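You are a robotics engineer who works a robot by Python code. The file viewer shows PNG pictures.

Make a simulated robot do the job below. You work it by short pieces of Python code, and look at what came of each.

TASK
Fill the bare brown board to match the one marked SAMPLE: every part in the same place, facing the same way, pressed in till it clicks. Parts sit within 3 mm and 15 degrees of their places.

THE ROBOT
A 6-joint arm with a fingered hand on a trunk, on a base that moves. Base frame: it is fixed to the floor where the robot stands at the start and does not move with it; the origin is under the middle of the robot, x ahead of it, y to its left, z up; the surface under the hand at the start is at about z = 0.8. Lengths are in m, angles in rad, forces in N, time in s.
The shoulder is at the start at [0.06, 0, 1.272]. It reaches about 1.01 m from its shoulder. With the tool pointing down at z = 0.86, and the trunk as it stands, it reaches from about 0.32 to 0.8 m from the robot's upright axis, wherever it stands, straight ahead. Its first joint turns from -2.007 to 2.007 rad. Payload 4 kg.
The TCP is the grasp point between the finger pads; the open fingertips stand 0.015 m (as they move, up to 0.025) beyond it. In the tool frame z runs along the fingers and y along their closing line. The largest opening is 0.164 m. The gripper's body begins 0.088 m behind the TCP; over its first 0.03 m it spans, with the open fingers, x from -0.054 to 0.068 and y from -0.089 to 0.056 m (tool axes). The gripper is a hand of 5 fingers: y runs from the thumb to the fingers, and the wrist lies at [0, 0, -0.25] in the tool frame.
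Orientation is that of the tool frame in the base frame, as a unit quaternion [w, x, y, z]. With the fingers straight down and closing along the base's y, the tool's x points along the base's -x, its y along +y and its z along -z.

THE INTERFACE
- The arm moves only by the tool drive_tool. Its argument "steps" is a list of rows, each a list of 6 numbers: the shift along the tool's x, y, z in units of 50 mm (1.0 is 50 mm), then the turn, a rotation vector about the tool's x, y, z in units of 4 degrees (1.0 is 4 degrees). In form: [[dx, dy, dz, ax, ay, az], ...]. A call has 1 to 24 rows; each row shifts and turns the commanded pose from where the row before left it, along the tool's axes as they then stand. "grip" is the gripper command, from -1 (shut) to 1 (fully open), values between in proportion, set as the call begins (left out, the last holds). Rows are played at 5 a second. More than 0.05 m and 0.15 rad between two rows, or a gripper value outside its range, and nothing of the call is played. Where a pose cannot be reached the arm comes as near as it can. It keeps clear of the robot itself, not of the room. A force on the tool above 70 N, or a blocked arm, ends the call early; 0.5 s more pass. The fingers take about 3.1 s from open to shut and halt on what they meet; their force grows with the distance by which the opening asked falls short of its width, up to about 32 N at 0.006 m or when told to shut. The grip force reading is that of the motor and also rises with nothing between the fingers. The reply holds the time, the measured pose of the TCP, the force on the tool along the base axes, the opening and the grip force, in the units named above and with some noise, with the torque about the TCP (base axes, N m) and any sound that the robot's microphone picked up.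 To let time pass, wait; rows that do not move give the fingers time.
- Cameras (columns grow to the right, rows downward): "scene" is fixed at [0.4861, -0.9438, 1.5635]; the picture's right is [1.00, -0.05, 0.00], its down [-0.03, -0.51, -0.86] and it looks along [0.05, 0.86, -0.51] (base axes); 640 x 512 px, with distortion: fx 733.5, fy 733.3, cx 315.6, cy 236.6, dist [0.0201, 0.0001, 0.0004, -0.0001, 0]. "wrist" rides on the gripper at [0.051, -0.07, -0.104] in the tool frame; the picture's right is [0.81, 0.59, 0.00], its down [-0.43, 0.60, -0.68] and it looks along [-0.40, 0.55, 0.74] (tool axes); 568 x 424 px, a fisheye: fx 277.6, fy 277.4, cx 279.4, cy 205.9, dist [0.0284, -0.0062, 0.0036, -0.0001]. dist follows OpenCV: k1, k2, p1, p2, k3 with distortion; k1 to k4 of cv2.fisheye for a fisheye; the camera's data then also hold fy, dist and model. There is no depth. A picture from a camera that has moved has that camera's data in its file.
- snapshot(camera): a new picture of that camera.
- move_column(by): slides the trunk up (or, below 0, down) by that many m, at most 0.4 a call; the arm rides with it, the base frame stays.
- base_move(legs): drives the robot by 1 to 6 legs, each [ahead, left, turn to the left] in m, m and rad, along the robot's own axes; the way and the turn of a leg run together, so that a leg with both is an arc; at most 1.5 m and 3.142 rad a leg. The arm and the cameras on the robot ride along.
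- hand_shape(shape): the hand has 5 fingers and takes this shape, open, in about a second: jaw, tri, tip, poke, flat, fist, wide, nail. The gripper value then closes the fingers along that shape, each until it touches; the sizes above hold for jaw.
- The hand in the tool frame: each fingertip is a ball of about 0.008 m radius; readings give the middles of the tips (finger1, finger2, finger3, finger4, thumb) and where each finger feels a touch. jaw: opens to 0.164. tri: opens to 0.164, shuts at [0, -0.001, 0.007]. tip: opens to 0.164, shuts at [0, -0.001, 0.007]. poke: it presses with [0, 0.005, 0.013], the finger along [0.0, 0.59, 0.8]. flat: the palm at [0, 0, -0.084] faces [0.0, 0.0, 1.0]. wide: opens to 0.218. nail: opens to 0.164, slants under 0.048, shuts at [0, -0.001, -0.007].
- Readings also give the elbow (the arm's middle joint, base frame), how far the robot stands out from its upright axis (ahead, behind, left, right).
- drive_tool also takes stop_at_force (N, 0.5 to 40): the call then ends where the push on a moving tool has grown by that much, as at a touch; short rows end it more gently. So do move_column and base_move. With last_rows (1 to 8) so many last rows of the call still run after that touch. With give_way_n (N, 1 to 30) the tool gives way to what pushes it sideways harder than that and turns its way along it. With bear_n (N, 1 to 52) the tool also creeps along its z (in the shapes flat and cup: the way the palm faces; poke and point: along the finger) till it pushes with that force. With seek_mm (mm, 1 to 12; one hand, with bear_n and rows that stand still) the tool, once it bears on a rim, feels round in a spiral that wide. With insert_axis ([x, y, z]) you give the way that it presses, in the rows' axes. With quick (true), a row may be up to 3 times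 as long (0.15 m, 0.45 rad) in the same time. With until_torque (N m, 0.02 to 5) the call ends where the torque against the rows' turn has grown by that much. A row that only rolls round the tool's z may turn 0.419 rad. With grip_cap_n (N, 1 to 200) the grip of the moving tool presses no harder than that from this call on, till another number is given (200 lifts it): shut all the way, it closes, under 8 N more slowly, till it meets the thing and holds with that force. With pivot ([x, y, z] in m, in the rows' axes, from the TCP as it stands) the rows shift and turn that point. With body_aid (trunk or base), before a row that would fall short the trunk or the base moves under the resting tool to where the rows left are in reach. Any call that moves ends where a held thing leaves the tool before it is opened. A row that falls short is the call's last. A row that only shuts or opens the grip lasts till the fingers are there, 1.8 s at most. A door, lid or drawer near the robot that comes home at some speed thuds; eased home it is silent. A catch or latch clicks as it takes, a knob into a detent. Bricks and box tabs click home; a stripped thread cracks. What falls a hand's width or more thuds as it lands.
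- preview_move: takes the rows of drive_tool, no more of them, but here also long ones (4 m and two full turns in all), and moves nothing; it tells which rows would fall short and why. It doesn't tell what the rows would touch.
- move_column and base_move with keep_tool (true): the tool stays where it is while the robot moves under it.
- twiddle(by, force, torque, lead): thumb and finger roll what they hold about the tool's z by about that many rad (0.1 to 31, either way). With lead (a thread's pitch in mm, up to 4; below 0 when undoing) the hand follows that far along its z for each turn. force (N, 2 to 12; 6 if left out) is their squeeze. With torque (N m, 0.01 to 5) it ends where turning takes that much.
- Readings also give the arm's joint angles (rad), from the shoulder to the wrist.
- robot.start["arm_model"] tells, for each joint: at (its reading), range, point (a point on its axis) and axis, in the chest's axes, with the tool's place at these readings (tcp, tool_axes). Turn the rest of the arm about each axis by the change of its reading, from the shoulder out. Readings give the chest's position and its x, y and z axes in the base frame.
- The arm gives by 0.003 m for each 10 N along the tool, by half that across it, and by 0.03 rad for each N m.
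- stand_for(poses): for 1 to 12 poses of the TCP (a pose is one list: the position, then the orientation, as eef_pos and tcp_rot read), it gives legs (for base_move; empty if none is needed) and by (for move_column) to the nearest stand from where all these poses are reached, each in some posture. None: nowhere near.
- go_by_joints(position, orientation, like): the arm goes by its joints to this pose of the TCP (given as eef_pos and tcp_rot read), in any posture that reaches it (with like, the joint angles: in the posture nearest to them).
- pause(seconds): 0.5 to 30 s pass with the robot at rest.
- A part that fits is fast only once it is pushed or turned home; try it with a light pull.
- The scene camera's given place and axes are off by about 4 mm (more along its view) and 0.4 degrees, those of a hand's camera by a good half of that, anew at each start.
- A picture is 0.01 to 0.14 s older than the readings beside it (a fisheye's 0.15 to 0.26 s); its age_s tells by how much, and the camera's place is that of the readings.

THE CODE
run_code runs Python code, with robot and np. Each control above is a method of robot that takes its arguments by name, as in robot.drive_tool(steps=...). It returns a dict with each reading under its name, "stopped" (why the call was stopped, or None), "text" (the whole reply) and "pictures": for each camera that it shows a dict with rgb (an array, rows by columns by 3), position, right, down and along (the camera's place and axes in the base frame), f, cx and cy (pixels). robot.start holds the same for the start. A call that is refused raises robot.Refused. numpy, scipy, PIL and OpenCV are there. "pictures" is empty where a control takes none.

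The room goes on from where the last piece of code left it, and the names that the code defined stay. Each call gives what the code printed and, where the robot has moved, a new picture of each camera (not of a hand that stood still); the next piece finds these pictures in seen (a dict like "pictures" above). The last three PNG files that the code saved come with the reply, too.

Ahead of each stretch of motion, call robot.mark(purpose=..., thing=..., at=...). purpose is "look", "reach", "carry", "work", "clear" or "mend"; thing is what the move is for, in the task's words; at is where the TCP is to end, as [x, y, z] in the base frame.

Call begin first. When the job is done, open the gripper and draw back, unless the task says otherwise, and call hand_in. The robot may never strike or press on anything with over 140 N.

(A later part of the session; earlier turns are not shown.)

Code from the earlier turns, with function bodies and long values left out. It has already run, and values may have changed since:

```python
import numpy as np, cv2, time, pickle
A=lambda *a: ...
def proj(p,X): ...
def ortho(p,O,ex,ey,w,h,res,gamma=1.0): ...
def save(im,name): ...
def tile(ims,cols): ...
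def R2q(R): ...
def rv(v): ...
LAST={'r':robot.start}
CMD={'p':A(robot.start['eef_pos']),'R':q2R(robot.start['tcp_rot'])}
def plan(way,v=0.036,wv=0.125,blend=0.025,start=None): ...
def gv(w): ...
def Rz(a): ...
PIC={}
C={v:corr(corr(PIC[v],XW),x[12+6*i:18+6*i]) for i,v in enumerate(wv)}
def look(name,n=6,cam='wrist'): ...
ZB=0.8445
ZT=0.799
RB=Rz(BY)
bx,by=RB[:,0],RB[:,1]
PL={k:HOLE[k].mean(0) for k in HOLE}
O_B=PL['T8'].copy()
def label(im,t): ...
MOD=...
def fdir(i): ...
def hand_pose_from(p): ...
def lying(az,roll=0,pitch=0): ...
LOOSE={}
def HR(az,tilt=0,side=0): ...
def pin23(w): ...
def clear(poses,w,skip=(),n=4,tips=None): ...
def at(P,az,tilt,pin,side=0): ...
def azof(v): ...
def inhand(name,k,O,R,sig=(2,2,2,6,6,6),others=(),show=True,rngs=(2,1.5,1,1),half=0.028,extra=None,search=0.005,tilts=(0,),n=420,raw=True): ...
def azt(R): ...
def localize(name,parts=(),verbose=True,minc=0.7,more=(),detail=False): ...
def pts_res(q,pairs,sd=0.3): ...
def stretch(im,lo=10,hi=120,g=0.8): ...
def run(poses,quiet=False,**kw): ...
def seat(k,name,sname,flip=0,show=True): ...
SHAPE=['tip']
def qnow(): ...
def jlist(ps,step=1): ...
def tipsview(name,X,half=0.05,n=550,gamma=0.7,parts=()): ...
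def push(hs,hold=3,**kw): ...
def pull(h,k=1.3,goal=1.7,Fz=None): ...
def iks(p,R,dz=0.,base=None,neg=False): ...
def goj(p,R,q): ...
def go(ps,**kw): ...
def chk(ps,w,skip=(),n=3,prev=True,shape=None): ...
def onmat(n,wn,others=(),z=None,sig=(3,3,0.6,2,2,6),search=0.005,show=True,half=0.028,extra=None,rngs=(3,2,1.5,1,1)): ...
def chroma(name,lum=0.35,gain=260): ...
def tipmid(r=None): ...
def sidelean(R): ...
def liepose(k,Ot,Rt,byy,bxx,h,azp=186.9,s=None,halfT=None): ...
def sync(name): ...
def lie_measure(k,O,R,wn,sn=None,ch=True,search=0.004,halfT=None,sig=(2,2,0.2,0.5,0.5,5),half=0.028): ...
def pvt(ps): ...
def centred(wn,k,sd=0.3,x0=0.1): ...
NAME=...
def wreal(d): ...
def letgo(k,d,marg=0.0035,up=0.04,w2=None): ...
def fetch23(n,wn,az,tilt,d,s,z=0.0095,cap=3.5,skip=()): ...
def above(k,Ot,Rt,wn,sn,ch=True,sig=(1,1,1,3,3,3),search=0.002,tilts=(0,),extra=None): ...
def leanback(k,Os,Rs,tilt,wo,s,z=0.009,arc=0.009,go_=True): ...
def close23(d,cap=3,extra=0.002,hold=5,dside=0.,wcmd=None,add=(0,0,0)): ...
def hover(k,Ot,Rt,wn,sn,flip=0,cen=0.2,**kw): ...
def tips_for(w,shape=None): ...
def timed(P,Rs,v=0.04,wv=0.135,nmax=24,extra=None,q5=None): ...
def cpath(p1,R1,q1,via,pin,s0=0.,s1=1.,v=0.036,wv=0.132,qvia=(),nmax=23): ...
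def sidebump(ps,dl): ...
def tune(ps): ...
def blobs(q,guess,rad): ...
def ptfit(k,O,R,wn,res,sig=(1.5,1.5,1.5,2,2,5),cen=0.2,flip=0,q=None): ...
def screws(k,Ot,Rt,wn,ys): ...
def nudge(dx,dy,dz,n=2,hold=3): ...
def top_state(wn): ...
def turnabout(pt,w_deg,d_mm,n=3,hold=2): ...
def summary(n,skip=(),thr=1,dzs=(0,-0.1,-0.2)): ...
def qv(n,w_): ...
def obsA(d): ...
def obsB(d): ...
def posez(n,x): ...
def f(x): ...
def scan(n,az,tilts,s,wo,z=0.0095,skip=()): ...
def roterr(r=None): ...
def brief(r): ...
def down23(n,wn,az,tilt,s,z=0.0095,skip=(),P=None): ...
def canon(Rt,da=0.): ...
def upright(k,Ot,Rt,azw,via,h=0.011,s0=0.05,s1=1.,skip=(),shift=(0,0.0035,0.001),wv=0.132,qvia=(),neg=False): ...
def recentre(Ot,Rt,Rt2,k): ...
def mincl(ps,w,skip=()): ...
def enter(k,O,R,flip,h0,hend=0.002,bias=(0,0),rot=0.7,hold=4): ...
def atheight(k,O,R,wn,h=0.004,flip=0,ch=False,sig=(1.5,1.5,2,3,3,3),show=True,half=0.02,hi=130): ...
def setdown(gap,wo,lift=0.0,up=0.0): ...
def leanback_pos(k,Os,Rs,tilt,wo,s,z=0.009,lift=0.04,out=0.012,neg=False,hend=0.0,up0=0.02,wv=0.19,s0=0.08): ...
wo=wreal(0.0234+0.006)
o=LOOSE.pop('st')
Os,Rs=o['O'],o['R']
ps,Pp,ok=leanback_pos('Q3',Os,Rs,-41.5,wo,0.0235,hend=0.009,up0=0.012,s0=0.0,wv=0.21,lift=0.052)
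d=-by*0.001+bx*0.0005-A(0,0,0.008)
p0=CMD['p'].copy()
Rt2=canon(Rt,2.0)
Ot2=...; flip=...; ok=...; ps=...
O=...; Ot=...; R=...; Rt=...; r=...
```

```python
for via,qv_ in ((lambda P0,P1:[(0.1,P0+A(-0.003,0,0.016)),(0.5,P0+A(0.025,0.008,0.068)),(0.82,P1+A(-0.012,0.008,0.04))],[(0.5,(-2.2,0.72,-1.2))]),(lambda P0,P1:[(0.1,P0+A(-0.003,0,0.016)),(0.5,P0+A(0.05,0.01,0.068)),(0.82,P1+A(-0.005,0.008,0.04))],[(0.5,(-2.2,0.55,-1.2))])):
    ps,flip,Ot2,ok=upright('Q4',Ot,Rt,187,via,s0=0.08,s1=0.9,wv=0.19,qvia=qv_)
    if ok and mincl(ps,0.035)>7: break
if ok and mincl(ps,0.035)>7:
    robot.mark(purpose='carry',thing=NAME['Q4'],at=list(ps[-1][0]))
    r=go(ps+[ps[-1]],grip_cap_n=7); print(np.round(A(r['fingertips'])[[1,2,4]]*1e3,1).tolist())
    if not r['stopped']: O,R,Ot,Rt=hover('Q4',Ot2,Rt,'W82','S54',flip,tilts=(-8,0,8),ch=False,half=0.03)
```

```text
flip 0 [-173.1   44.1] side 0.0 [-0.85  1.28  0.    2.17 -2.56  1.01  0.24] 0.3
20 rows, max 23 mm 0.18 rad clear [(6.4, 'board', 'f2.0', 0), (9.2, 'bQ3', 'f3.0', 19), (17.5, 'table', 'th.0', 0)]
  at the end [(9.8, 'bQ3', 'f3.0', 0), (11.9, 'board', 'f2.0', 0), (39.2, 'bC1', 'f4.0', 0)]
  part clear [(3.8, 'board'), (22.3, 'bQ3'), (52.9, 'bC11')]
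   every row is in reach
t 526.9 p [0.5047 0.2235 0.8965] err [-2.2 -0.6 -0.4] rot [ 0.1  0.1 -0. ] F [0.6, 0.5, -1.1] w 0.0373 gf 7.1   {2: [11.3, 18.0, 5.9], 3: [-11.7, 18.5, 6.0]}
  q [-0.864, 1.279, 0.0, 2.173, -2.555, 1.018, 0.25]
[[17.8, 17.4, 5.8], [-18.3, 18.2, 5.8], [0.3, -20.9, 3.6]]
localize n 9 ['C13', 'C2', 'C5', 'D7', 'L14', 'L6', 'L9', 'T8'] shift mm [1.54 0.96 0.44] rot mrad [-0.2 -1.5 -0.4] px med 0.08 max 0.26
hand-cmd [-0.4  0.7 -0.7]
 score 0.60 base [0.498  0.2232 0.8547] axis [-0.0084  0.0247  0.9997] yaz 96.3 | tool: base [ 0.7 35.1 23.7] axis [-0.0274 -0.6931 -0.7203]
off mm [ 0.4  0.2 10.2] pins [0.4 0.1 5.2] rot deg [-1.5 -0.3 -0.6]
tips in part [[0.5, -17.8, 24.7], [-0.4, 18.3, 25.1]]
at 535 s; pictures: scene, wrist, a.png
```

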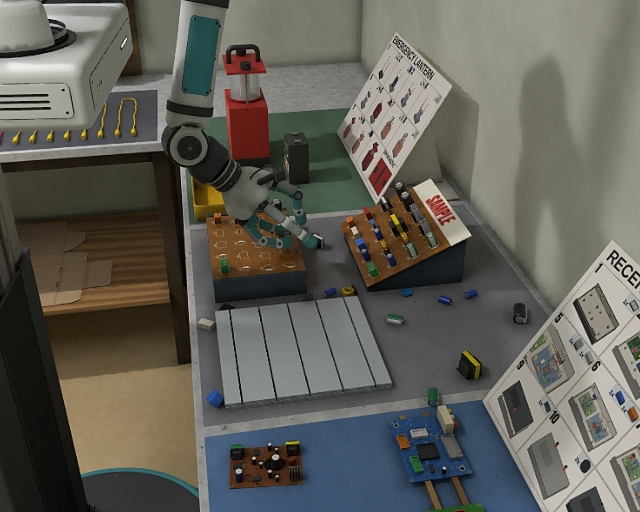

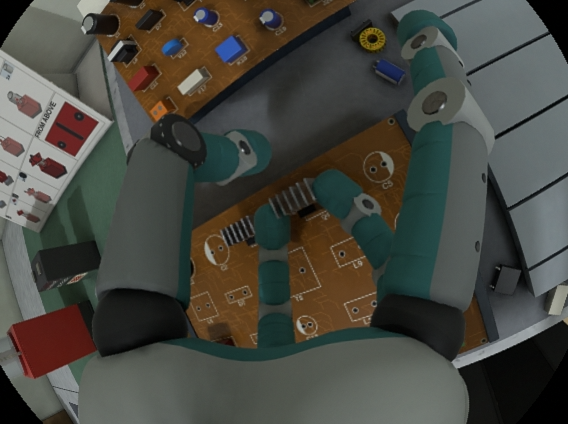

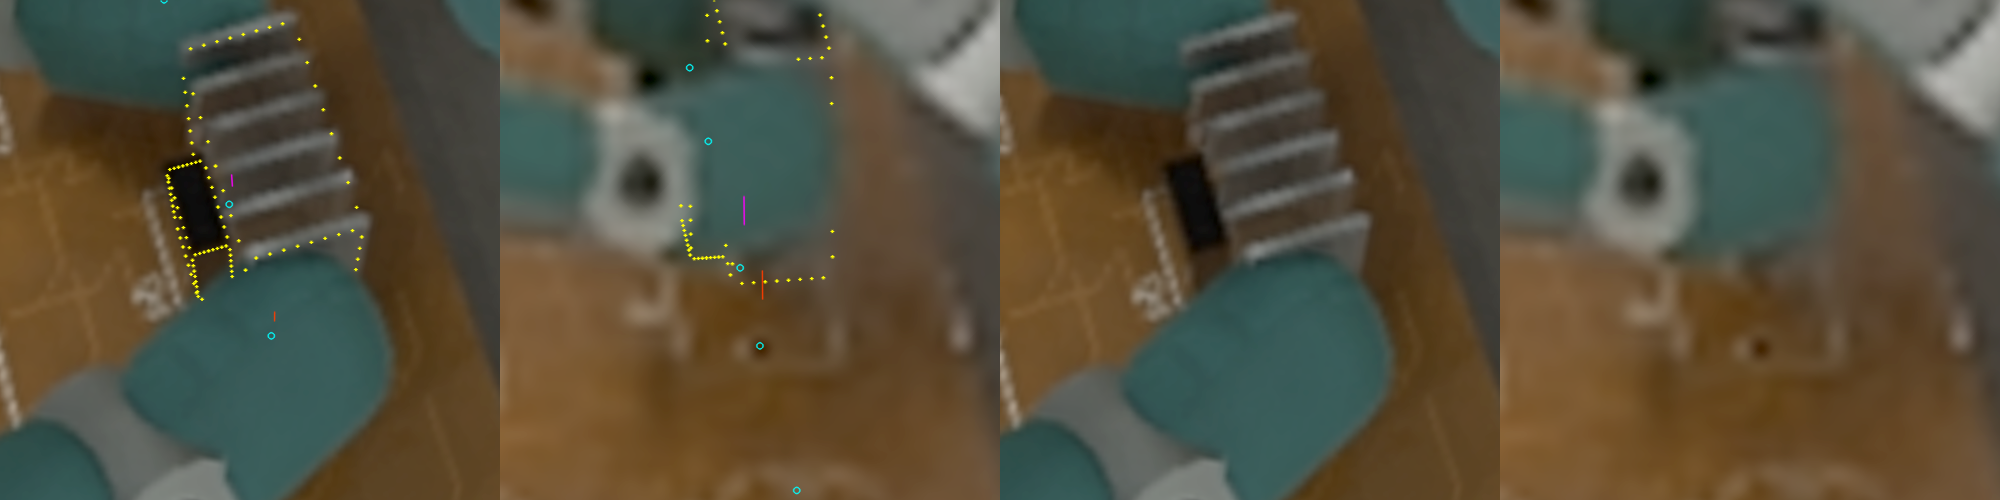

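```python
def patchoff(ref,Xr,Rr,wn,X,R,w,h,rng=0.002,res=0.0001,col=None):
    f=lambda im:cv2.GaussianBlur(im.astype(np.float32)@A(col if col is not None else (0.1,0.3,0.6)).astype(np.float32),(0,0),2)
    t=f(ortho(C[ref],Xr,Rr[:,0],Rr[:,1],w,h,res)); im=f(ortho(C[wn],X,R[:,0],R[:,1],w+2*rng,h+2*rng,res))
    m=cv2.matchTemplate(im,t,cv2.TM_CCOEFF_NORMED); _,c_,_,(i,j)=cv2.minMaxLoc(m)
    return X+R[:,0]*(i-(m.shape[1]-1)/2)*res+R[:,1]*(j-(m.shape[0]-1)/2)*res,c_
def byref(k,O,R,wn,ref,kref,patches,s,flip=0,sig=(2,2,0.8,4,4,3)):
    hp,hR=hand_pose_from(C[wn]); O=O+R[:,2]*((hp+hR@tipmid()-O)@R[:,2]-s); obs=[]
    for pm,w,h in patches:
        pm=A(pm)/1e3; Y,c_=patchoff(ref,PL[kref]+RB@pm,RB,wn,O+R@pm,R,w/1e3,h/1e3); obs.append((pm*1e3,proj(C[wn],Y))); print('  patch',pm*1e3,'shift',np.round(R.T@(Y-O-R@pm)*1e3,2),'c %.2f'%c_)
    return ptfit(k,O,R,wn,pts_res(C[wn],obs,0.08),sig=sig,cen=0.35,flip=flip)
QP=[((2.1,6.8,30),15,9),((2.1,-6.0,30),15,8),((-6.3,0,16.4),6,13)]
O,R,Ot,Rt=byref('Q4',O,R,'W82','W73','Q3',QP,0.0247)
print('check on Q3 before it was pressed:'); hp,hR=hand_pose_from(C['W71']); _=LAST['r']['fingertips']; LAST['r']['fingertips']=PIC['W71']['tips'].tolist(); byref('Q3',PL['Q3']+A(0,0,0.002),RB,'W71','W73','Q3',QP,0.0246); LAST['r']['fingertips']=_
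```

```text
patch [ 2.1  6.8 30. ] shift [ 0.5  0.5 -0. ] c 0.91
  patch [ 2.1 -6.  30. ] shift [ 0.6  0.5 -0. ] c 0.94
  patch [-6.3  0.  16.4] shift [ 0.3  0.1 -0. ] c 0.91
res [ 0.7 -0.1 -0.3  0.1 -0.3  0. ]
off mm [ 0.4 -0.4 11.2] pins [ 0.4 -0.6  6.2] rot deg [-2.9  0.5 -0.2]
check on Q3 before it was pressed:
  patch [ 2.1  6.8 30. ] shift [0.1 0.4 0. ] c 0.94
  patch [ 2.1 -6.  30. ] shift [0.  0.5 0. ] c 0.96
  patch [-6.3  0.  16.4] shift [-0.1 -0.1 -0. ] c 0.95
res [ 0.7 -0.1 -0.4  0.  -0.3  0. ]
off mm [-0.3 -1.1  2.3] pins [-0.3 -1.4 -2.7] rot deg [-2.7  0.4 -0.7]
at 535 s; pictures: none, as the robot has not moved
```

```python
ims=[]
for wn,k,h in (('W71','Q3',0.0023),('W82','Q4',0.0107)):
    for z in (0.030,0.0164):
        im=stretch(ortho(C[wn],PL[k]+A(0,0,h+z),bx,-by,0.03,0.03,0.00006),10,130)
        g=MOD[k]['g'][0 if z>0.02 else 1]; cv2.rectangle(im,(int(250+g[1]/0.06),int(250-g[4]/0.06)),(int(250+g[2]/0.06),int(250-g[3]/0.06)),(255,255,0),1); ims.append(label(im,'%s z%.0f'%(wn,z*1e3)))
save(tile(ims,4),'a.png')
```

```text
at 535 s; pictures: a.png
```

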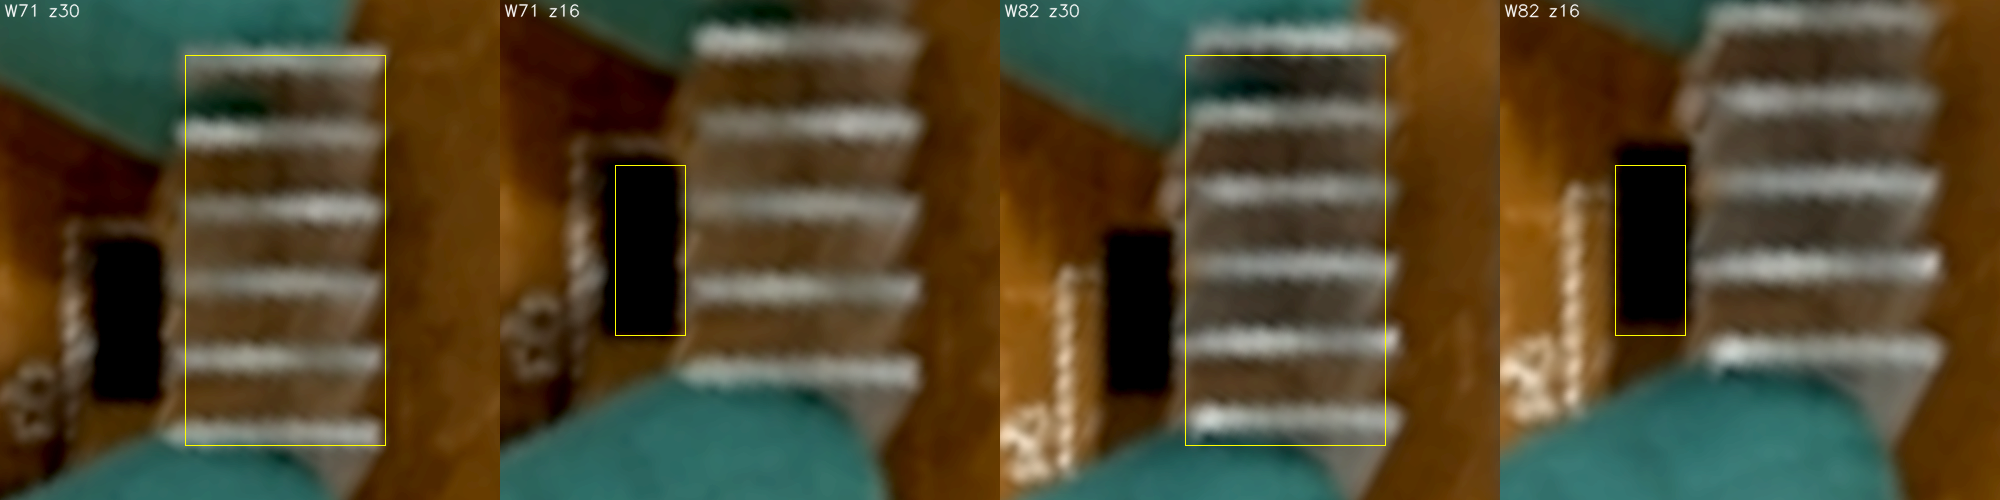

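```python
def mk(k,off,rot,flip=0): return PL[k]+RB@A(off)/1e3,rv(RB@np.radians(rot))@RB@Rz(flip)
O,R=mk('Q4',(0.15,0.2,11.0),(-1.7,0.5,-0.3)); hp,hR=hand_pose_from(C['W82']); Ot,Rt=hR.T@(O-hp),hR.T@R
r=enter('Q4',O,R,flip,0.011,hend=0.002)
def readout(k,wn,zs,h,size=0.03,hi=130):
    look(wn,12); localize(wn,[(k,PL[k],RB)],verbose=False); hp,hR=hand_pose_from(C[wn]); print('hand-cmd',np.round((hp-CMD['p'])*1e3,1),'tips',np.round(RB.T@(hp+hR@tipmid()-PL[k])*1e3,1)); ims=[]
    for z,g in zs:
        im=stretch(ortho(C[wn],PL[k]+A(0,0,h+z/1e3),bx,-by,size,size,size/500),10,hi); s=size/500*1e3
        if len(g)==4: cv2.rectangle(im,(int(250+g[0]/s),int(250-g[3]/s)),(int(250+g[1]/s),int(250-g[2]/s)),(255,255,0),1)
        else:
            for rr in g: cv2.circle(im,(250,250),int(rr/s),(255,255,0),1)
        ims.append(label(im,'%s z%.0f'%(wn,z)))
    save(tile(ims,len(ims)),'a.png')
if r['mean force'][2]<1.0:
    r=push([0.8,-0.4,-1.6,-2.4])
    if r.get('heard')=='snap': ok=pull(-2.4,k=1.3,Fz=r['mean force'][2])
readout('Q4','W83',[(30,(-3.9,8.1,-11.7,11.7)),(16.4,(-8.1,-3.9,-5.1,5.1))],0)
```

```text
t 536.7 p [0.5045 0.2211 0.888 ] err [-1.8 -2.7  0.8] rot [ 0.1  0.  -0.3] F [-0.25, 0.33, 0.03] w 0.0373 gf 7.0   {2: [12.3, 18.1, 6.7], 3: [-12.4, 17.6, 6.1]}
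t 538.4 p [0.5044 0.2219 0.8843] err [-1.9 -1.9  1.5] rot [ 0.1  0.2 -0.4] F [-1.34, 0.22, 1.39] w 0.0373 gf 6.5  HEARD snap {2: [11.3, 17.1, 4.4], 3: [-12.2, 16.8, 5.0]}
t 539.4 p [0.5049 0.2219 0.8845] err [-1.4 -1.9 -0.7] rot [ 0.1  0.2 -0.4] F [-0.82, 0.58, -1.7] w 0.0373 gf 6.7   {2: [11.0, 17.4, 6.4], 3: [-13.4, 17.3, 5.9]}
  holds at 1.7 N
hand-cmd [ 0.3 -0.6 -0. ] tips [ 0.4  0.  23.3]
at 543 s; pictures: scene, wrist, a.png
```

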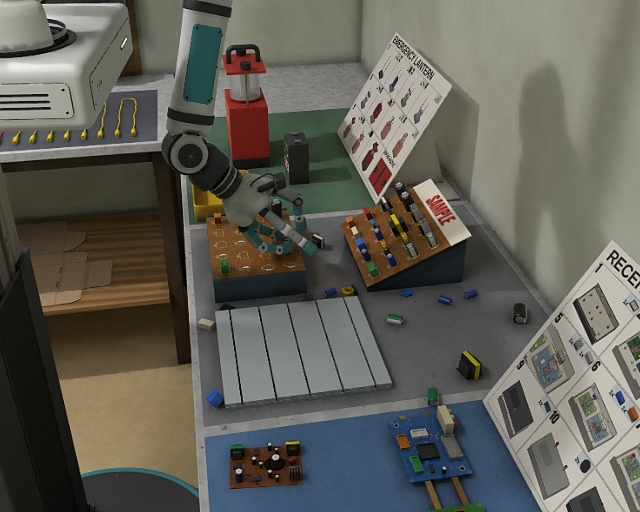

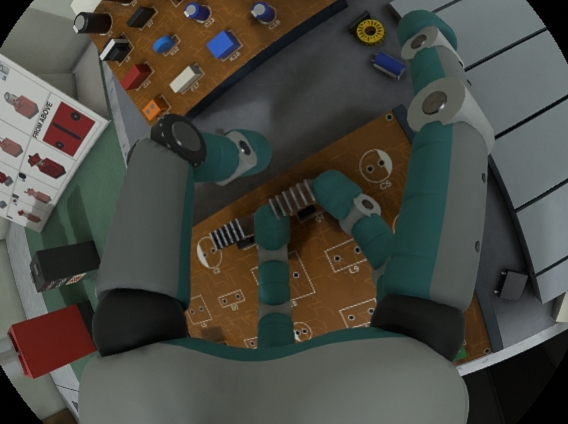

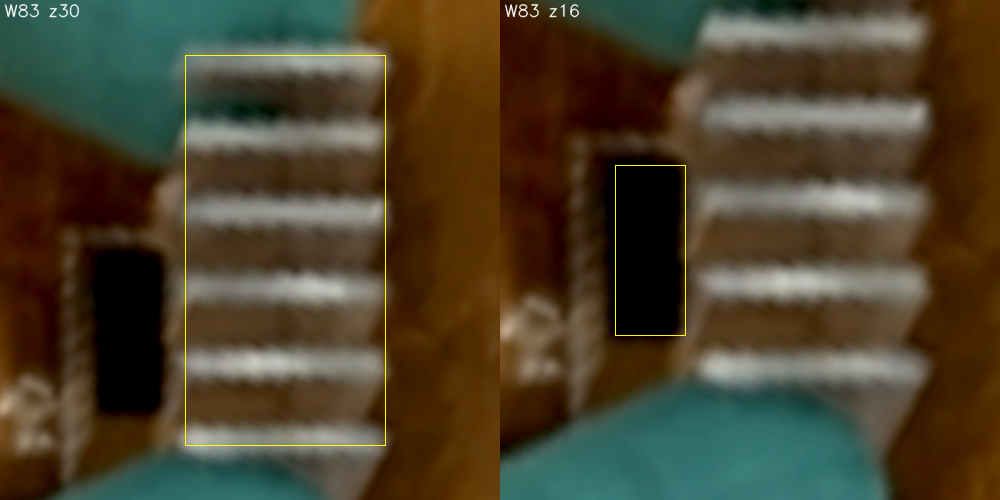

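```python
r=letgo('Q4',0.0234,marg=0.003,up=0.03)
look('W84',8); look('S55',10,'scene'); localize('W84'); sync('W84'); seat('Q4','W84','S55',show=False)
LOOSE['grn1']['for']='C10'; LOOSE['grn2']['for']='C5'
onmat('grn1',chroma('S55'),[],sig=(3,3,0.3,1,1,8),half=0.025)
wo=wreal(0.0148+0.009); az=azof(LOOSE['grn1']['R'][:,2])+180
P,pin=scan('grn1',az,(8,12,16,20),0.013,wo)
p,R=at(P+A(0,0,0.035),az,13,pin); q1,m=iks(p,R); P0=CMD['p']+CMD['R']@pin; print(q1,qnow())
ps=cpath(p,R,q1,[(0.2,P0+A(0.012,-0.035,0.015)),(0.55,A(0.59,0.09,0.915)),(0.85,A(0.668,0.055,0.872))],pin,s0=0.05,s1=0.85,v=0.04)
chk(ps+[at(P,az,13,pin)],wo,skip=['grn1','table'],n=4)
for k,az_,t in (('C10',187,33),('C5',187,33),('C5',7,33),('C10',7,30)):
    pp,RR=at(PL[k]+A(0,0,0.02),az_,t,pin23(0.028)); qq,m=iks(pp,RR); print(k,az_,np.round(qq,2),round(m,2),clear([(pp,RR)],0.036,n=2),robot.stand_for(poses=[[float(x) for x in np.r_[pp,R2q(RR)]]])['by'])
```

```text
t 545.1 p [0.5115 0.2223 0.9224] err [-2.7 -2.3  0.6] rot [ 0.1  0.  -0.3] F [-0.3, -0.2, 0.6] w 0.0554 gf 0.1   
localize n 6 ['C13', 'C2', 'C5', 'L14', 'L9', 'T8'] shift mm [ 1.39 -0.1  -1.55] rot mrad [-0.8 -2.8 -0.8] px med 0.07 max 0.25
seat Q4 gap -0.0 tilt -0.9 0.6 off -0.6 0.1 yaw -1.3 score 1.31
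grn1 centre [0.6767 0.0547 0.8065] moved [ 1.3  1.3 -0. ] az -23.5 pitch -0.5 roll -0.6 score 0.53
8 [(5.9, 'sample', 'f4.0', 2), (18.8, 'plate', 'f2.1', 0), (22.4, 'blu1', 'f4.0', 0)] [-0.11  1.37  1.47 -0.37  0.19 -2.26] 0.74
12 [(3.9, 'sample', 'f4.0', 2), (16.9, 'plate', 'f2.1', 0), (22.6, 'sC5', 'f4.0', 2)] [-0.13  1.36  1.53 -0.94  0.13 -1.67] 1.04
16 [(2.1, 'sample', 'f4.0', 2), (15.1, 'plate', 'f2.1', 0), (20.9, 'sC5', 'f4.0', 2)] [-0.15  1.35  1.57 -1.71  0.15 -0.89] 0.99
20 [(0.8, 'sample', 'f4.0', 2), (13.2, 'plate', 'f2.1', 0), (19.4, 'sC5', 'f4.0', 2)] [-0.17  1.35  1.61 -2.12  0.22 -0.46] 0.74
[-0.1335  1.2626  0.      1.6189 -1.0562  0.132  -1.5557] [-0.8297  1.2108  0.      2.2197 -2.5951  1.0128  0.2452]
13 rows, max 38 mm 0.13 rad clear [(2.3, 'sample', 'f4.0', 10), (10.7, 'sC5', 'f4.0', 9), (16.5, 'plate', 'f2.1', 12), (17.9, 'bQ4', 'f3.0', 0)]
  preview: every row is in reach
C10 187 [-0.71  1.26  0.    2.26 -2.75  0.91  0.27] 0.11 [(10.2, 'board', 'f2.0', 0), (17.9, 'bQ3', 'f4.0', 0)] 0.0
C5 187 [-0.64  1.24  0.    2.19 -2.77  0.83  0.19] 0.09 [(7.4, 'bQ4', 'f3.0', 0), (10.2, 'board', 'f2.0', 0)] 0.0
C5 7 [-0.39  1.3   0.    1.55  0.19  0.86  0.1 ] 0.56 [(5.9, 'bQ4', 'f2.1', 0), (10.2, 'board', 'f2.0', 0)] 0.0
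C10 7 [-0.42  1.24  0.    1.73  0.23  0.69  0.07] 0.73 [(-0.3, 'bQ4', 'f2.1', 0), (10.4, 'board', 'f2.0', 0)] 0.0
at 545 s; pictures: scene, wrist, a.png
```

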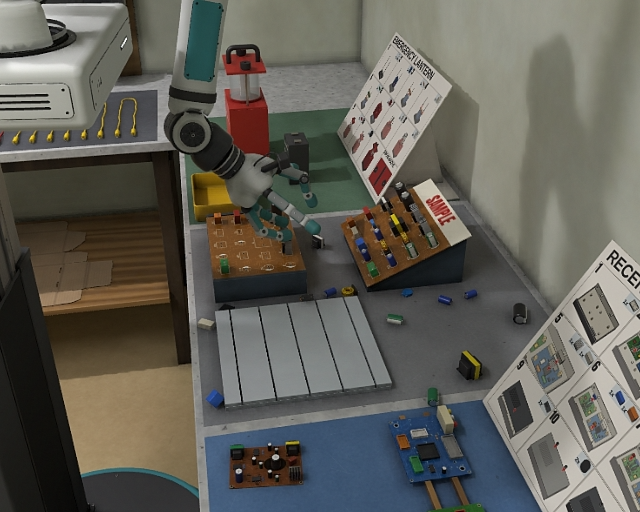

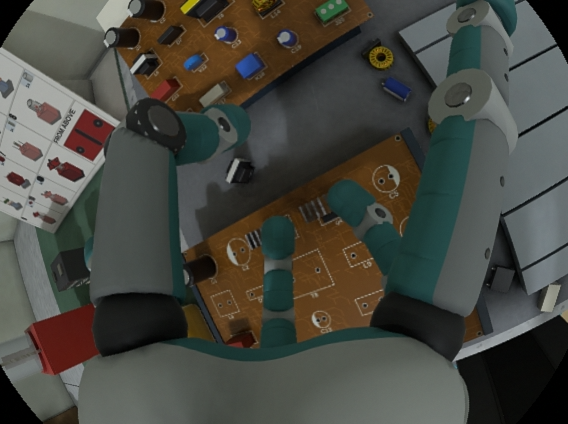

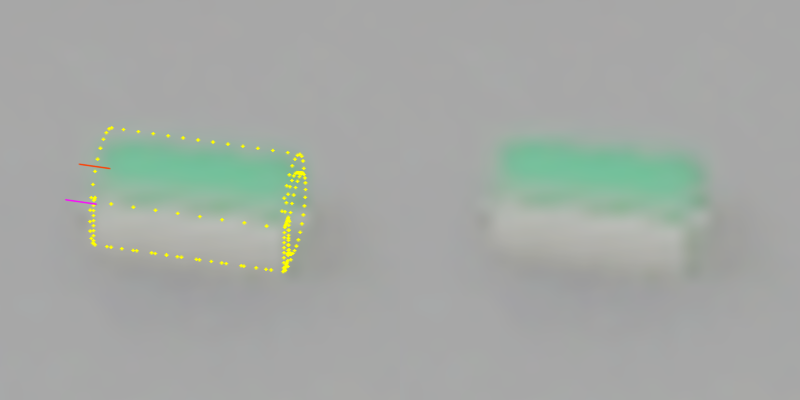

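```python
for tilt in (4,22):
    p,R=at(P+A(-0.004,-0.02,0.032),az,tilt,pin); q1,m=iks(p,R)
    ps=cpath(p,R,q1,[(0.2,P0+A(0.008,-0.04,0.015)),(0.55,A(0.57,0.05,0.915)),(0.85,A(0.655,0.022,0.868))],pin,s0=0.05,s1=0.85,v=0.04)
    print(tilt,np.round(q1,2)); chk(ps,wo,skip=['grn1','table'],n=3,prev=False); pe,Re=at(P,az,tilt,pin); print('   last leg',clear([(p+s*(pe-p),R) for s in (0.25,0.5,0.75,1)]+[(pe+A(0,0,0.012),R)],wo,skip=['grn1','table'],n=2))
t=pvt(ps); print(t)
```

```text
4 [-0.06  1.3   0.    1.51 -0.11  0.27 -2.57]
17 rows, max 27 mm 0.13 rad clear [(17.8, 'bQ4', 'f3.0', 0), (24.3, 'bQ3', 'f3.0', 0), (28.0, 'sample', 'f4.0', 16)]
   last leg [(17.7, 'sample', 'f4.1', 4), (19.2, 'blu1', 'f4.0', 3)]
22 [-0.14  1.26  0.    1.73 -2.3   0.26 -0.31]
11 rows, max 37 mm 0.12 rad clear [(18.1, 'bQ4', 'f3.0', 0), (19.5, 'sample', 'f4.0', 10), (25.0, 'bQ3', 'f3.0', 0)]
   last leg [(4.2, 'sample', 'f4.1', 4), (11.9, 'plate', 'f2.1', 3)]
every row is in reach
at 545 s; pictures: scene, wrist
```

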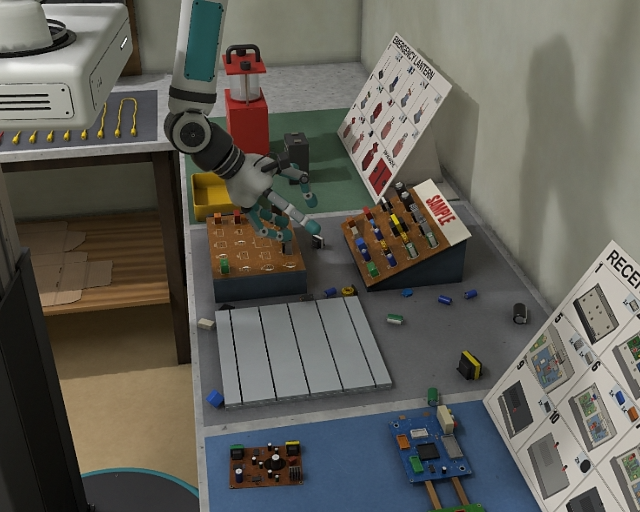

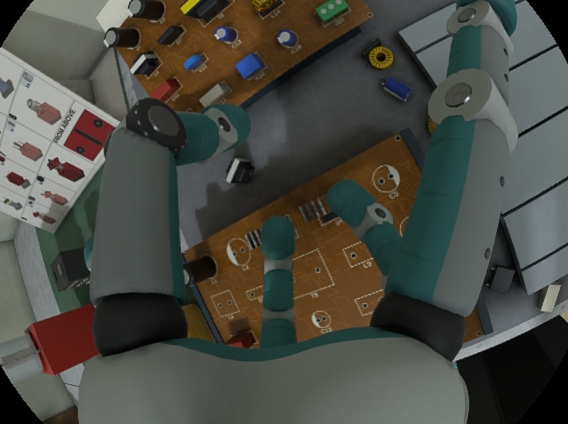

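```python
tilt=7
p,R=at(P+A(-0.004,-0.018,0.032),az,tilt,pin); q1,m=iks(p,R)
ps=cpath(p,R,q1,[(0.2,P0+A(0.008,-0.04,0.015)),(0.55,A(0.57,0.05,0.915)),(0.85,A(0.655,0.024,0.868))],pin,s0=0.05,s1=0.85,v=0.04)
print(np.round(q1,2)); chk(ps,wo,skip=['grn1','table'],n=3,prev=False); t=pvt(ps); print(t)
if t.startswith('every'):
    robot.mark(purpose='reach',thing=NAME['C10'],at=list(p)); r=go(ps,grip=gv(wo)); print(np.round(A(r['fingertips'])*1e3,1).tolist())
    look('W85',10); look('S56',6,'scene')
    onmat('grn1','W85',[],sig=(3,3,0.3,1,1,6),half=0.025)
```

```text
[-0.07  1.28  0.    1.55 -0.28  0.2  -2.39]
16 rows, max 29 mm 0.13 rad clear [(17.8, 'bQ4', 'f3.0', 0), (24.3, 'bQ3', 'f3.0', 0), (24.4, 'sample', 'f4.0', 15)]
every row is in reach
t 548.8 p [0.6943 0.0248 0.8518] err [-1.3 -1.9  1.2] rot [ 0.1  0.1 -0.4] F [-0.4, -0.6, 0.2] w 0.0469 gf 0.1   
  q [-0.068, 1.271, 0.0, 1.573, -0.29, 0.195, -2.375]
[[112.9, -36.6, -11.4], [19.6, 24.6, 6.7], [-18.8, 25.2, 7.0], [-111.3, -36.1, -10.8], [-0.3, -32.1, 6.7]]
grn1 centre [0.6751 0.0546 0.8066] moved [-1.5 -0.1  0.1] az -19.1 pitch -0.6 roll -0.8 score 0.49
at 549 s; pictures: scene, wrist, a.png
```

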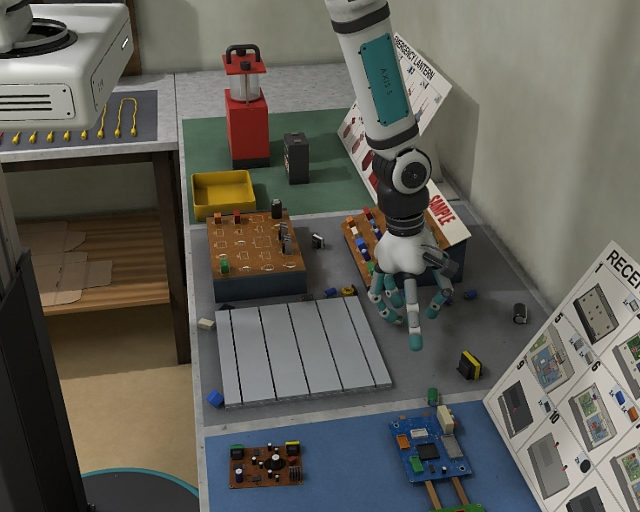

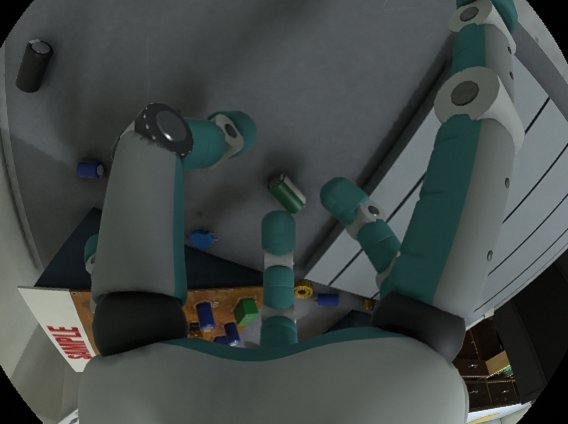

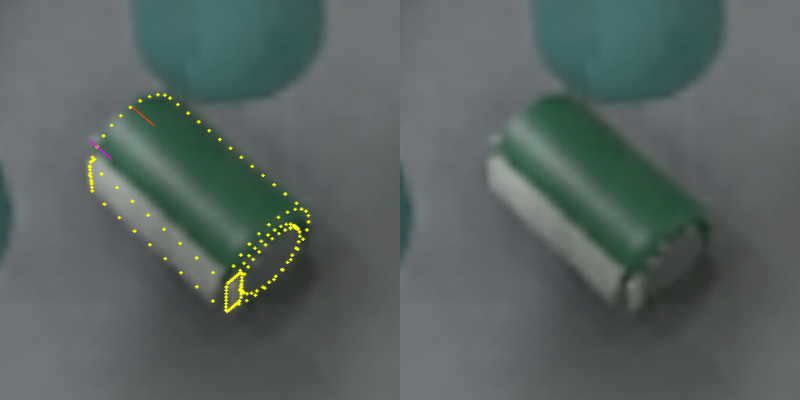

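```python
def tips_for(w,shape=None):
    rho=w/2+0.008; T=np.array([fdir(i)*rho+A(0,0,0.007) for i in range(5)])
    if (shape or SHAPE[0])=='tip':
        a=A(0.098,-0.031,0.0) if (LAST['r']['grasp_force']>1.5 and w<0.05) else A(0.112,-0.0365,-0.0105); T[0]=a; T[3]=a*A(-1,1,1)
    return T
o=LOOSE['grn1']; sync('W85'); az=azof(o['R'][:,2])+180
P=o['O']+o['R'][:,2]*0.0135; P[2]=ZT+0.0098; R_=HR(az,6); pT=P-R_@tipmid()
ps=plan([(pT+A(0,0,0.016),R_),(pT,R_)],v=0.018,blend=0.006); chk(ps,0.047,skip=['table'],prev=False,n=4)
if clear(ps,0.047,skip=['table','grn1'],n=1)[0][0]>4:
    robot.mark(purpose='reach',thing=NAME['C10'],at=list(pT)); r=run(ps+[ps[-1]])
    look('W86',8); O,R,Ot,Rt=inhand('W86','C5',o['O'],o['R'],sig=(2,2,0.5,1,1,2),search=0.003,show=False)
    tp=(A(LAST['r']['fingertips'])[[1,2]]-Ot)@Rt*1e3; print('tips in part',np.round(tp,1).tolist())
    save(tipsview('W86',O+R[:,2]*0.012,half=0.035,n=600,parts=[('C5',O,R)]),'a.png')
```

```text
5 rows, max 13 mm 0.03 rad clear [(2.4, 'grn1', 'f2.0', 4), (6.3, 'sample', 'f4.1', 2), (16.9, 'stand', 'f4.0', 3), (19.7, 'plate', 'f2.1', 4)]
t 550.0 p [0.6971 0.0447 0.8185] err [-1.9 -2.1  0.3] rot [-0.1 -0.2 -0.2] F [0.2, -0.1, 0.6] w 0.047 gf 0.1   {2: [14.8, 27.1, 16.1]}
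fit [ 0.06 -0.02  0.29 -1.22 -0.88 -1.2 ] sd [0.22 0.3  0.46 0.48 0.67 1.62] n [145]
 score 0.45 base [0.6625 0.059  0.8077] axis [ 0.9378 -0.3463 -0.0267] yaz -110.3 | tool: base [ 0.5 38.5  8.1] axis [ 0.0198 -0.9907  0.135 ]
tips in part [[2.0, 17.2, 13.4], [3.0, -19.5, 12.7]]
at 550 s; pictures: scene, wrist, a.png
```

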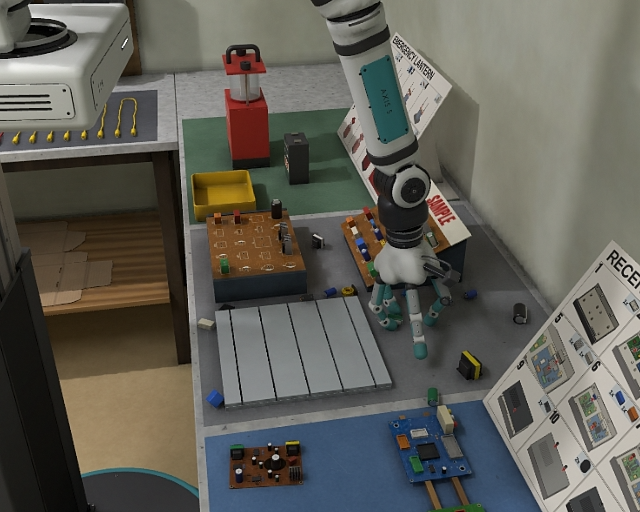

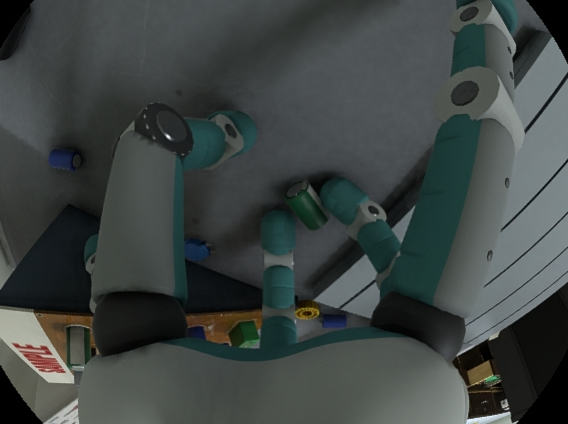

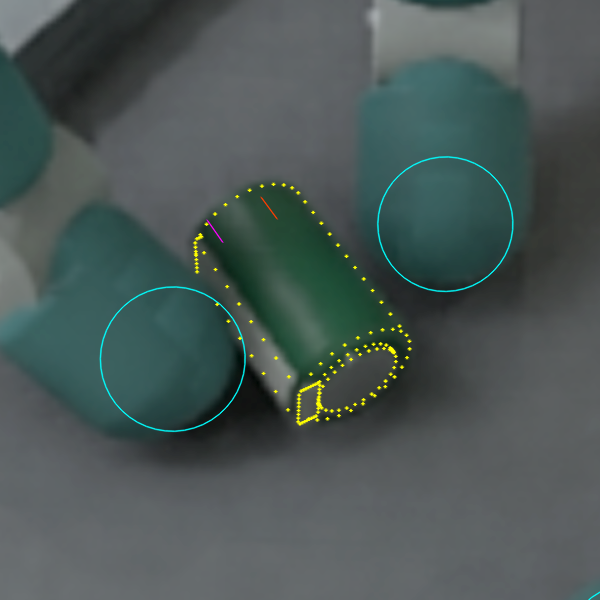

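```python
r=close23(0.0148,3.5,dside=0.0011,extra=0.0028,hold=6)
look('W87',8); O,R,Ot,Rt=inhand('W87','C5',O,R,sig=(2,2,0.7,2,2,5),search=0.003,show=False,extra=centred('W87','C5'))
print('tips in part',np.round((A(LAST['r']['fingertips'])[[1,2,4]]-Ot)@Rt*1e3,1).tolist())
save(tipsview('W87',O+R[:,2]*0.012,half=0.035,n=600,parts=[('C5',O,R)]),'a.png')
LOOSE.pop('grn1'); sync('W87'); pin=tipmid(); P0=CMD['p']+CMD['R']@pin
p,R1,Os,Rs=liepose('C5',Ot,Rt,12,-91,0.008); P1=p+R1@pin; R1=R1@rv([np.radians(5),0,0]); p=P1-R1@pin; q1,m=iks(p,R1); print(azt(R1),sidelean(R1),q1,m)
ps=cpath(p,R1,q1,[(0.06,P0+A(-0.001,-0.008,0.012)),(0.16,P0+A(-0.015,-0.03,0.045)),(0.45,A(0.56,0.03,0.90)),(0.72,A(0.40,0.17,0.905)),(0.88,P1+A(0,-0.005,0.025))],pin,s0=0.12,s1=0.9,v=0.038)
chk(ps,0.03,n=4); print(jlist(ps,3))
```

```text
t 551.9 p [0.6884 0.0463 0.819 ] err [-2.3 -2.2  1.7] rot [ 0.1 -0.3 -0.2] F [-0.8, 0.2, -0.2] w 0.0293 gf 3.6   {2: [7.6, 17.1, 7.6], 3: [-8.4, 17.1, 8.7]}
  tips [[14.2, 15.7, 5.8], [-13.5, 17.7, 6.1], [0.7, -18.4, 4.8]]
fit [ 0.28 -0.84  0.76  0.53  1.55 -4.6 ] sd [0.19 0.26 0.42 0.51 0.65 1.82] n [151]
 score 0.51 base [0.6619 0.0572 0.808 ] axis [ 0.9417 -0.3364 -0.0001] yaz -109.7 | tool: base [-0.1 29.2  5.3] axis [ 0.0076 -0.9937  0.1113]
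tips in part [[-0.3, 14.2, 13.6], [1.6, -13.4, 11.4], [5.7, 0.9, 47.2]]
(7.334839784334451, 11.394268829684188) -0.039317822437579766 [-0.8408  1.1429  0.      2.0382  0.863   0.1699 -0.1526] 0.5273925271415307
23 rows, max 43 mm 0.15 rad clear [(4.8, 'table', 'f3.0', 0), (6.7, 'board', 'f2.0', 22), (14.5, 'sample', 'f4.1', 0), (17.3, 'blu1', 'f4.0', 0)]
  preview: every row is in reach
[[-0.1   1.33  1.52 -0.23  0.2  -2.48]
 [-0.04  1.21  1.67 -0.13  0.19 -2.27]
 [-0.02  1.14  1.79  0.    0.19 -1.98]
 [-0.01  1.07  1.91  0.14  0.19 -1.68]
 [-0.02  1.04  2.02  0.29  0.18 -1.38]
 [-0.26  1.02  2.17  0.47  0.18 -0.98]
 [-0.67  1.02  2.18  0.7   0.17 -0.51]
 [-0.84  1.1   2.07  0.86  0.17 -0.15]]
at 556 s; pictures: scene, wrist, a.png
```

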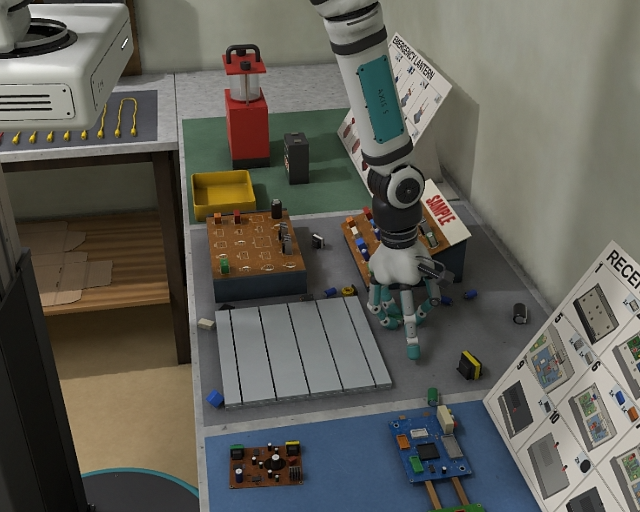

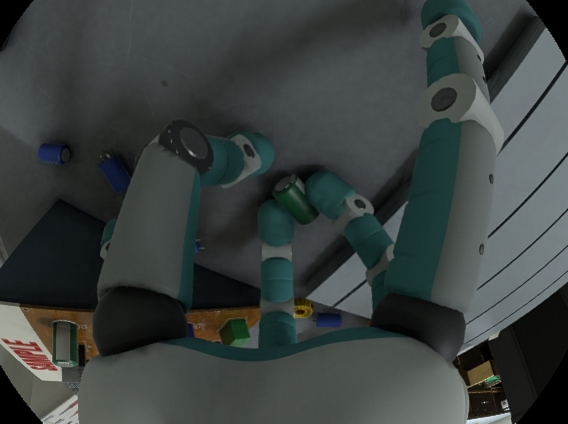

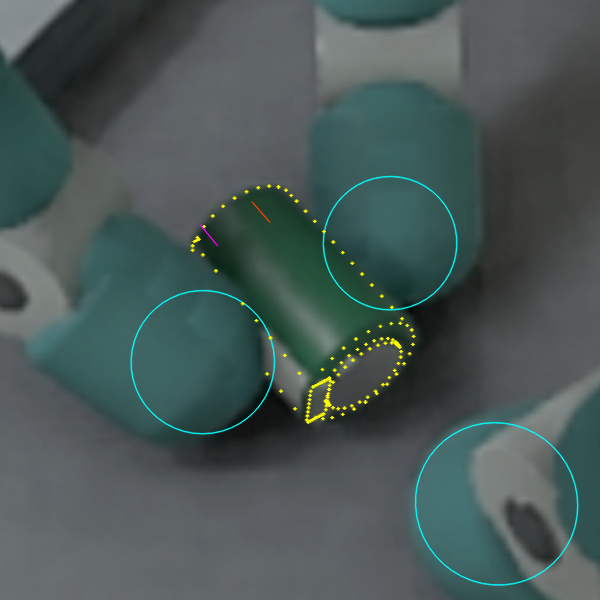

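```python
p=p-bx*0.002; P1=P1-bx*0.002; q1,m=iks(p,R1)
ps=cpath(p,R1,q1,[(0.06,P0+A(-0.001,-0.008,0.012)),(0.16,P0+A(-0.015,-0.03,0.045)),(0.45,A(0.56,0.03,0.90)),(0.72,A(0.40,0.17,0.905)),(0.88,P1+A(0,-0.005,0.025))],pin,s0=0.12,s1=0.9,v=0.038,nmax=24)
robot.mark(purpose='carry',thing=NAME['C10'],at=list(p)); r=go(ps)
O,R,Ot,Rt=above('C5',Ot,Rt,'W88','S57',ch=True,tilts=(-6,0,6)); print(np.round(RB.T@(O-O_B)*1e3,1))
```

```text
t 561.8 p [0.3536 0.2615 0.8698] err [ 2.4 -0.1  0.1] rot [-0.1 -0.2 -0.4] F [0.5, -0.4, 0.2] w 0.0293 gf 3.4   {2: [8.2, 16.1, 7.7], 3: [-8.0, 18.0, 7.8]}
  q [-0.836, 1.138, 0.0, 2.046, 0.888, 0.166, -0.175]
localize n 7 ['C13', 'C19', 'F17', 'T8', 'V12'] shift mm [ 0.67  0.62 -0.6 ] rot mrad [-1.6 -3.4 -1.9] px med 0.05 max 0.10
hand-cmd [3.  2.6 0.7]
 score 0.64 base [0.3823 0.2664 0.8557] axis [-0.9802 -0.1151  0.1613] yaz 96.0 | tool: base [-1.1 30.5  8.9] axis [ 0.0032 -0.9994  0.0358]
  low point 3.9 mm tips 16.8 tips in part [ 3.3  1.7 13.7]
[-69.4  12.9  11.2]
at 568 s; pictures: scene, wrist, a.png
```

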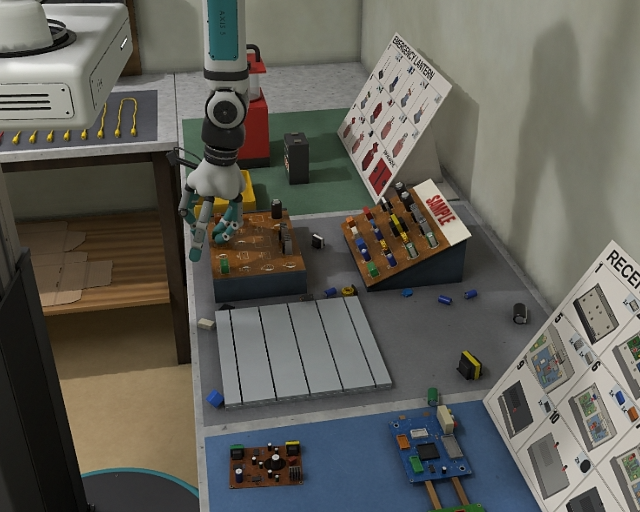

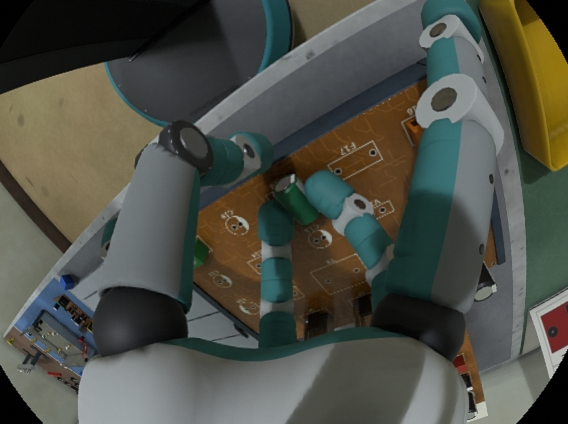

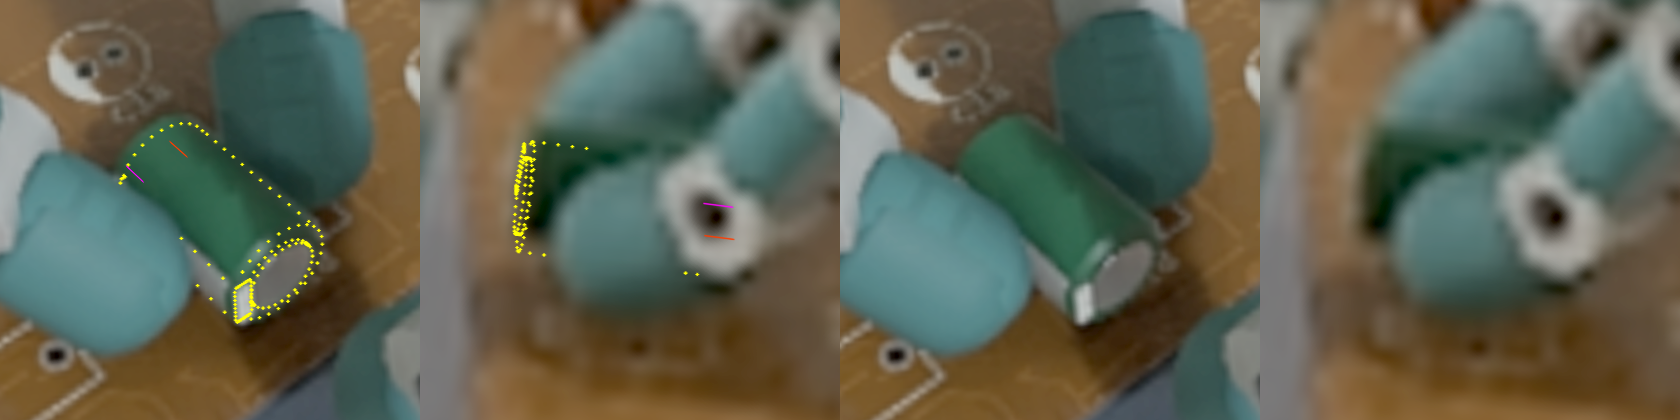

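```python
def setdown(gap,wo,lift=0.0,up=0.0,side=(0,0)):
    p0=CMD['p'].copy(); Rc=CMD['R']; n=max(2,int(gap/0.004)+1)+(1 if any(side) else 0); ds=RB@A(side[0],side[1],0)/1e3
    ps=[(p0-A(0,0,(gap-0.0002)*s)+ds*min(1,s*1.4),Rc) for s in np.sin(np.arange(1,n+1)/n*np.pi/2)]
    r=run(ps+[ps[-1]])
    p0=CMD['p'].copy(); d=-Rc[:,1]*(pin23(wo)[1]-tipmid()[1])+A(0,0,lift)
    r=run([(p0+d*s,Rc) for s in (0.2,0.55,0.9,1)]+([(p0+d+A(0,0,up*s),Rc) for s in (0.25,0.7,1)] if up else []),grip=gv(wo)); print('  tips',np.round(A(r['fingertips'])[[1,2,4]]*1e3,1).tolist()); return r
wo=wreal(0.0148+0.0075)
robot.mark(purpose='carry',thing=NAME['C10'],at=list(CMD['p']-A(0.003,0,0.007)))
r=setdown(0.007,wo,0.0,side=(-3.5,0))
Os,Rs=lie_measure('C5',O-bx*0.003,lying(186.7,0),'W89','S58',ch=False,sig=(2,2,0.2,6,0.5,4))
```

```text
t 569.5 p [0.3495 0.2612 0.8625] err [-1.2 -2.6 -1.1] rot [-0.1 -0.2 -0.4] F [-0.4, 0.2, 0.4] w 0.0293 gf 3.5   {2: [8.5, 15.8, 8.3], 3: [-8.3, 16.5, 8.3]}
t 571.1 p [0.3416 0.2611 0.8658] err [-1.6 -1.7  0.6] rot [ 0.  -0.3 -0.4] F [1.8, -1.2, 2.1] w 0.0453 gf 0.0   {2: [14.0, 28.5, 15.5]}
  tips [[18.8, 25.7, 5.4], [-17.6, 25.3, 5.4], [-0.1, -29.6, 7.0]]
localize n 4 ['C13', 'C19', 'F17', 'T8'] shift mm [0.11 0.35 0.31] rot mrad [-6.  -2.8 -1.2] px med 0.06 max 0.08
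hand-cmd [-0.8  0.1 -0.3]
st centre [0.3662 0.2651 0.8518] moved [-0.8  0.5 -0.1] az -174.1 pitch -0.9 roll 5.8 score 0.70
  in board frame [-73.1  13.3   7.5] tips [-85.4  14.8  10.2]
at 571 s; pictures: scene, wrist, a.png
```

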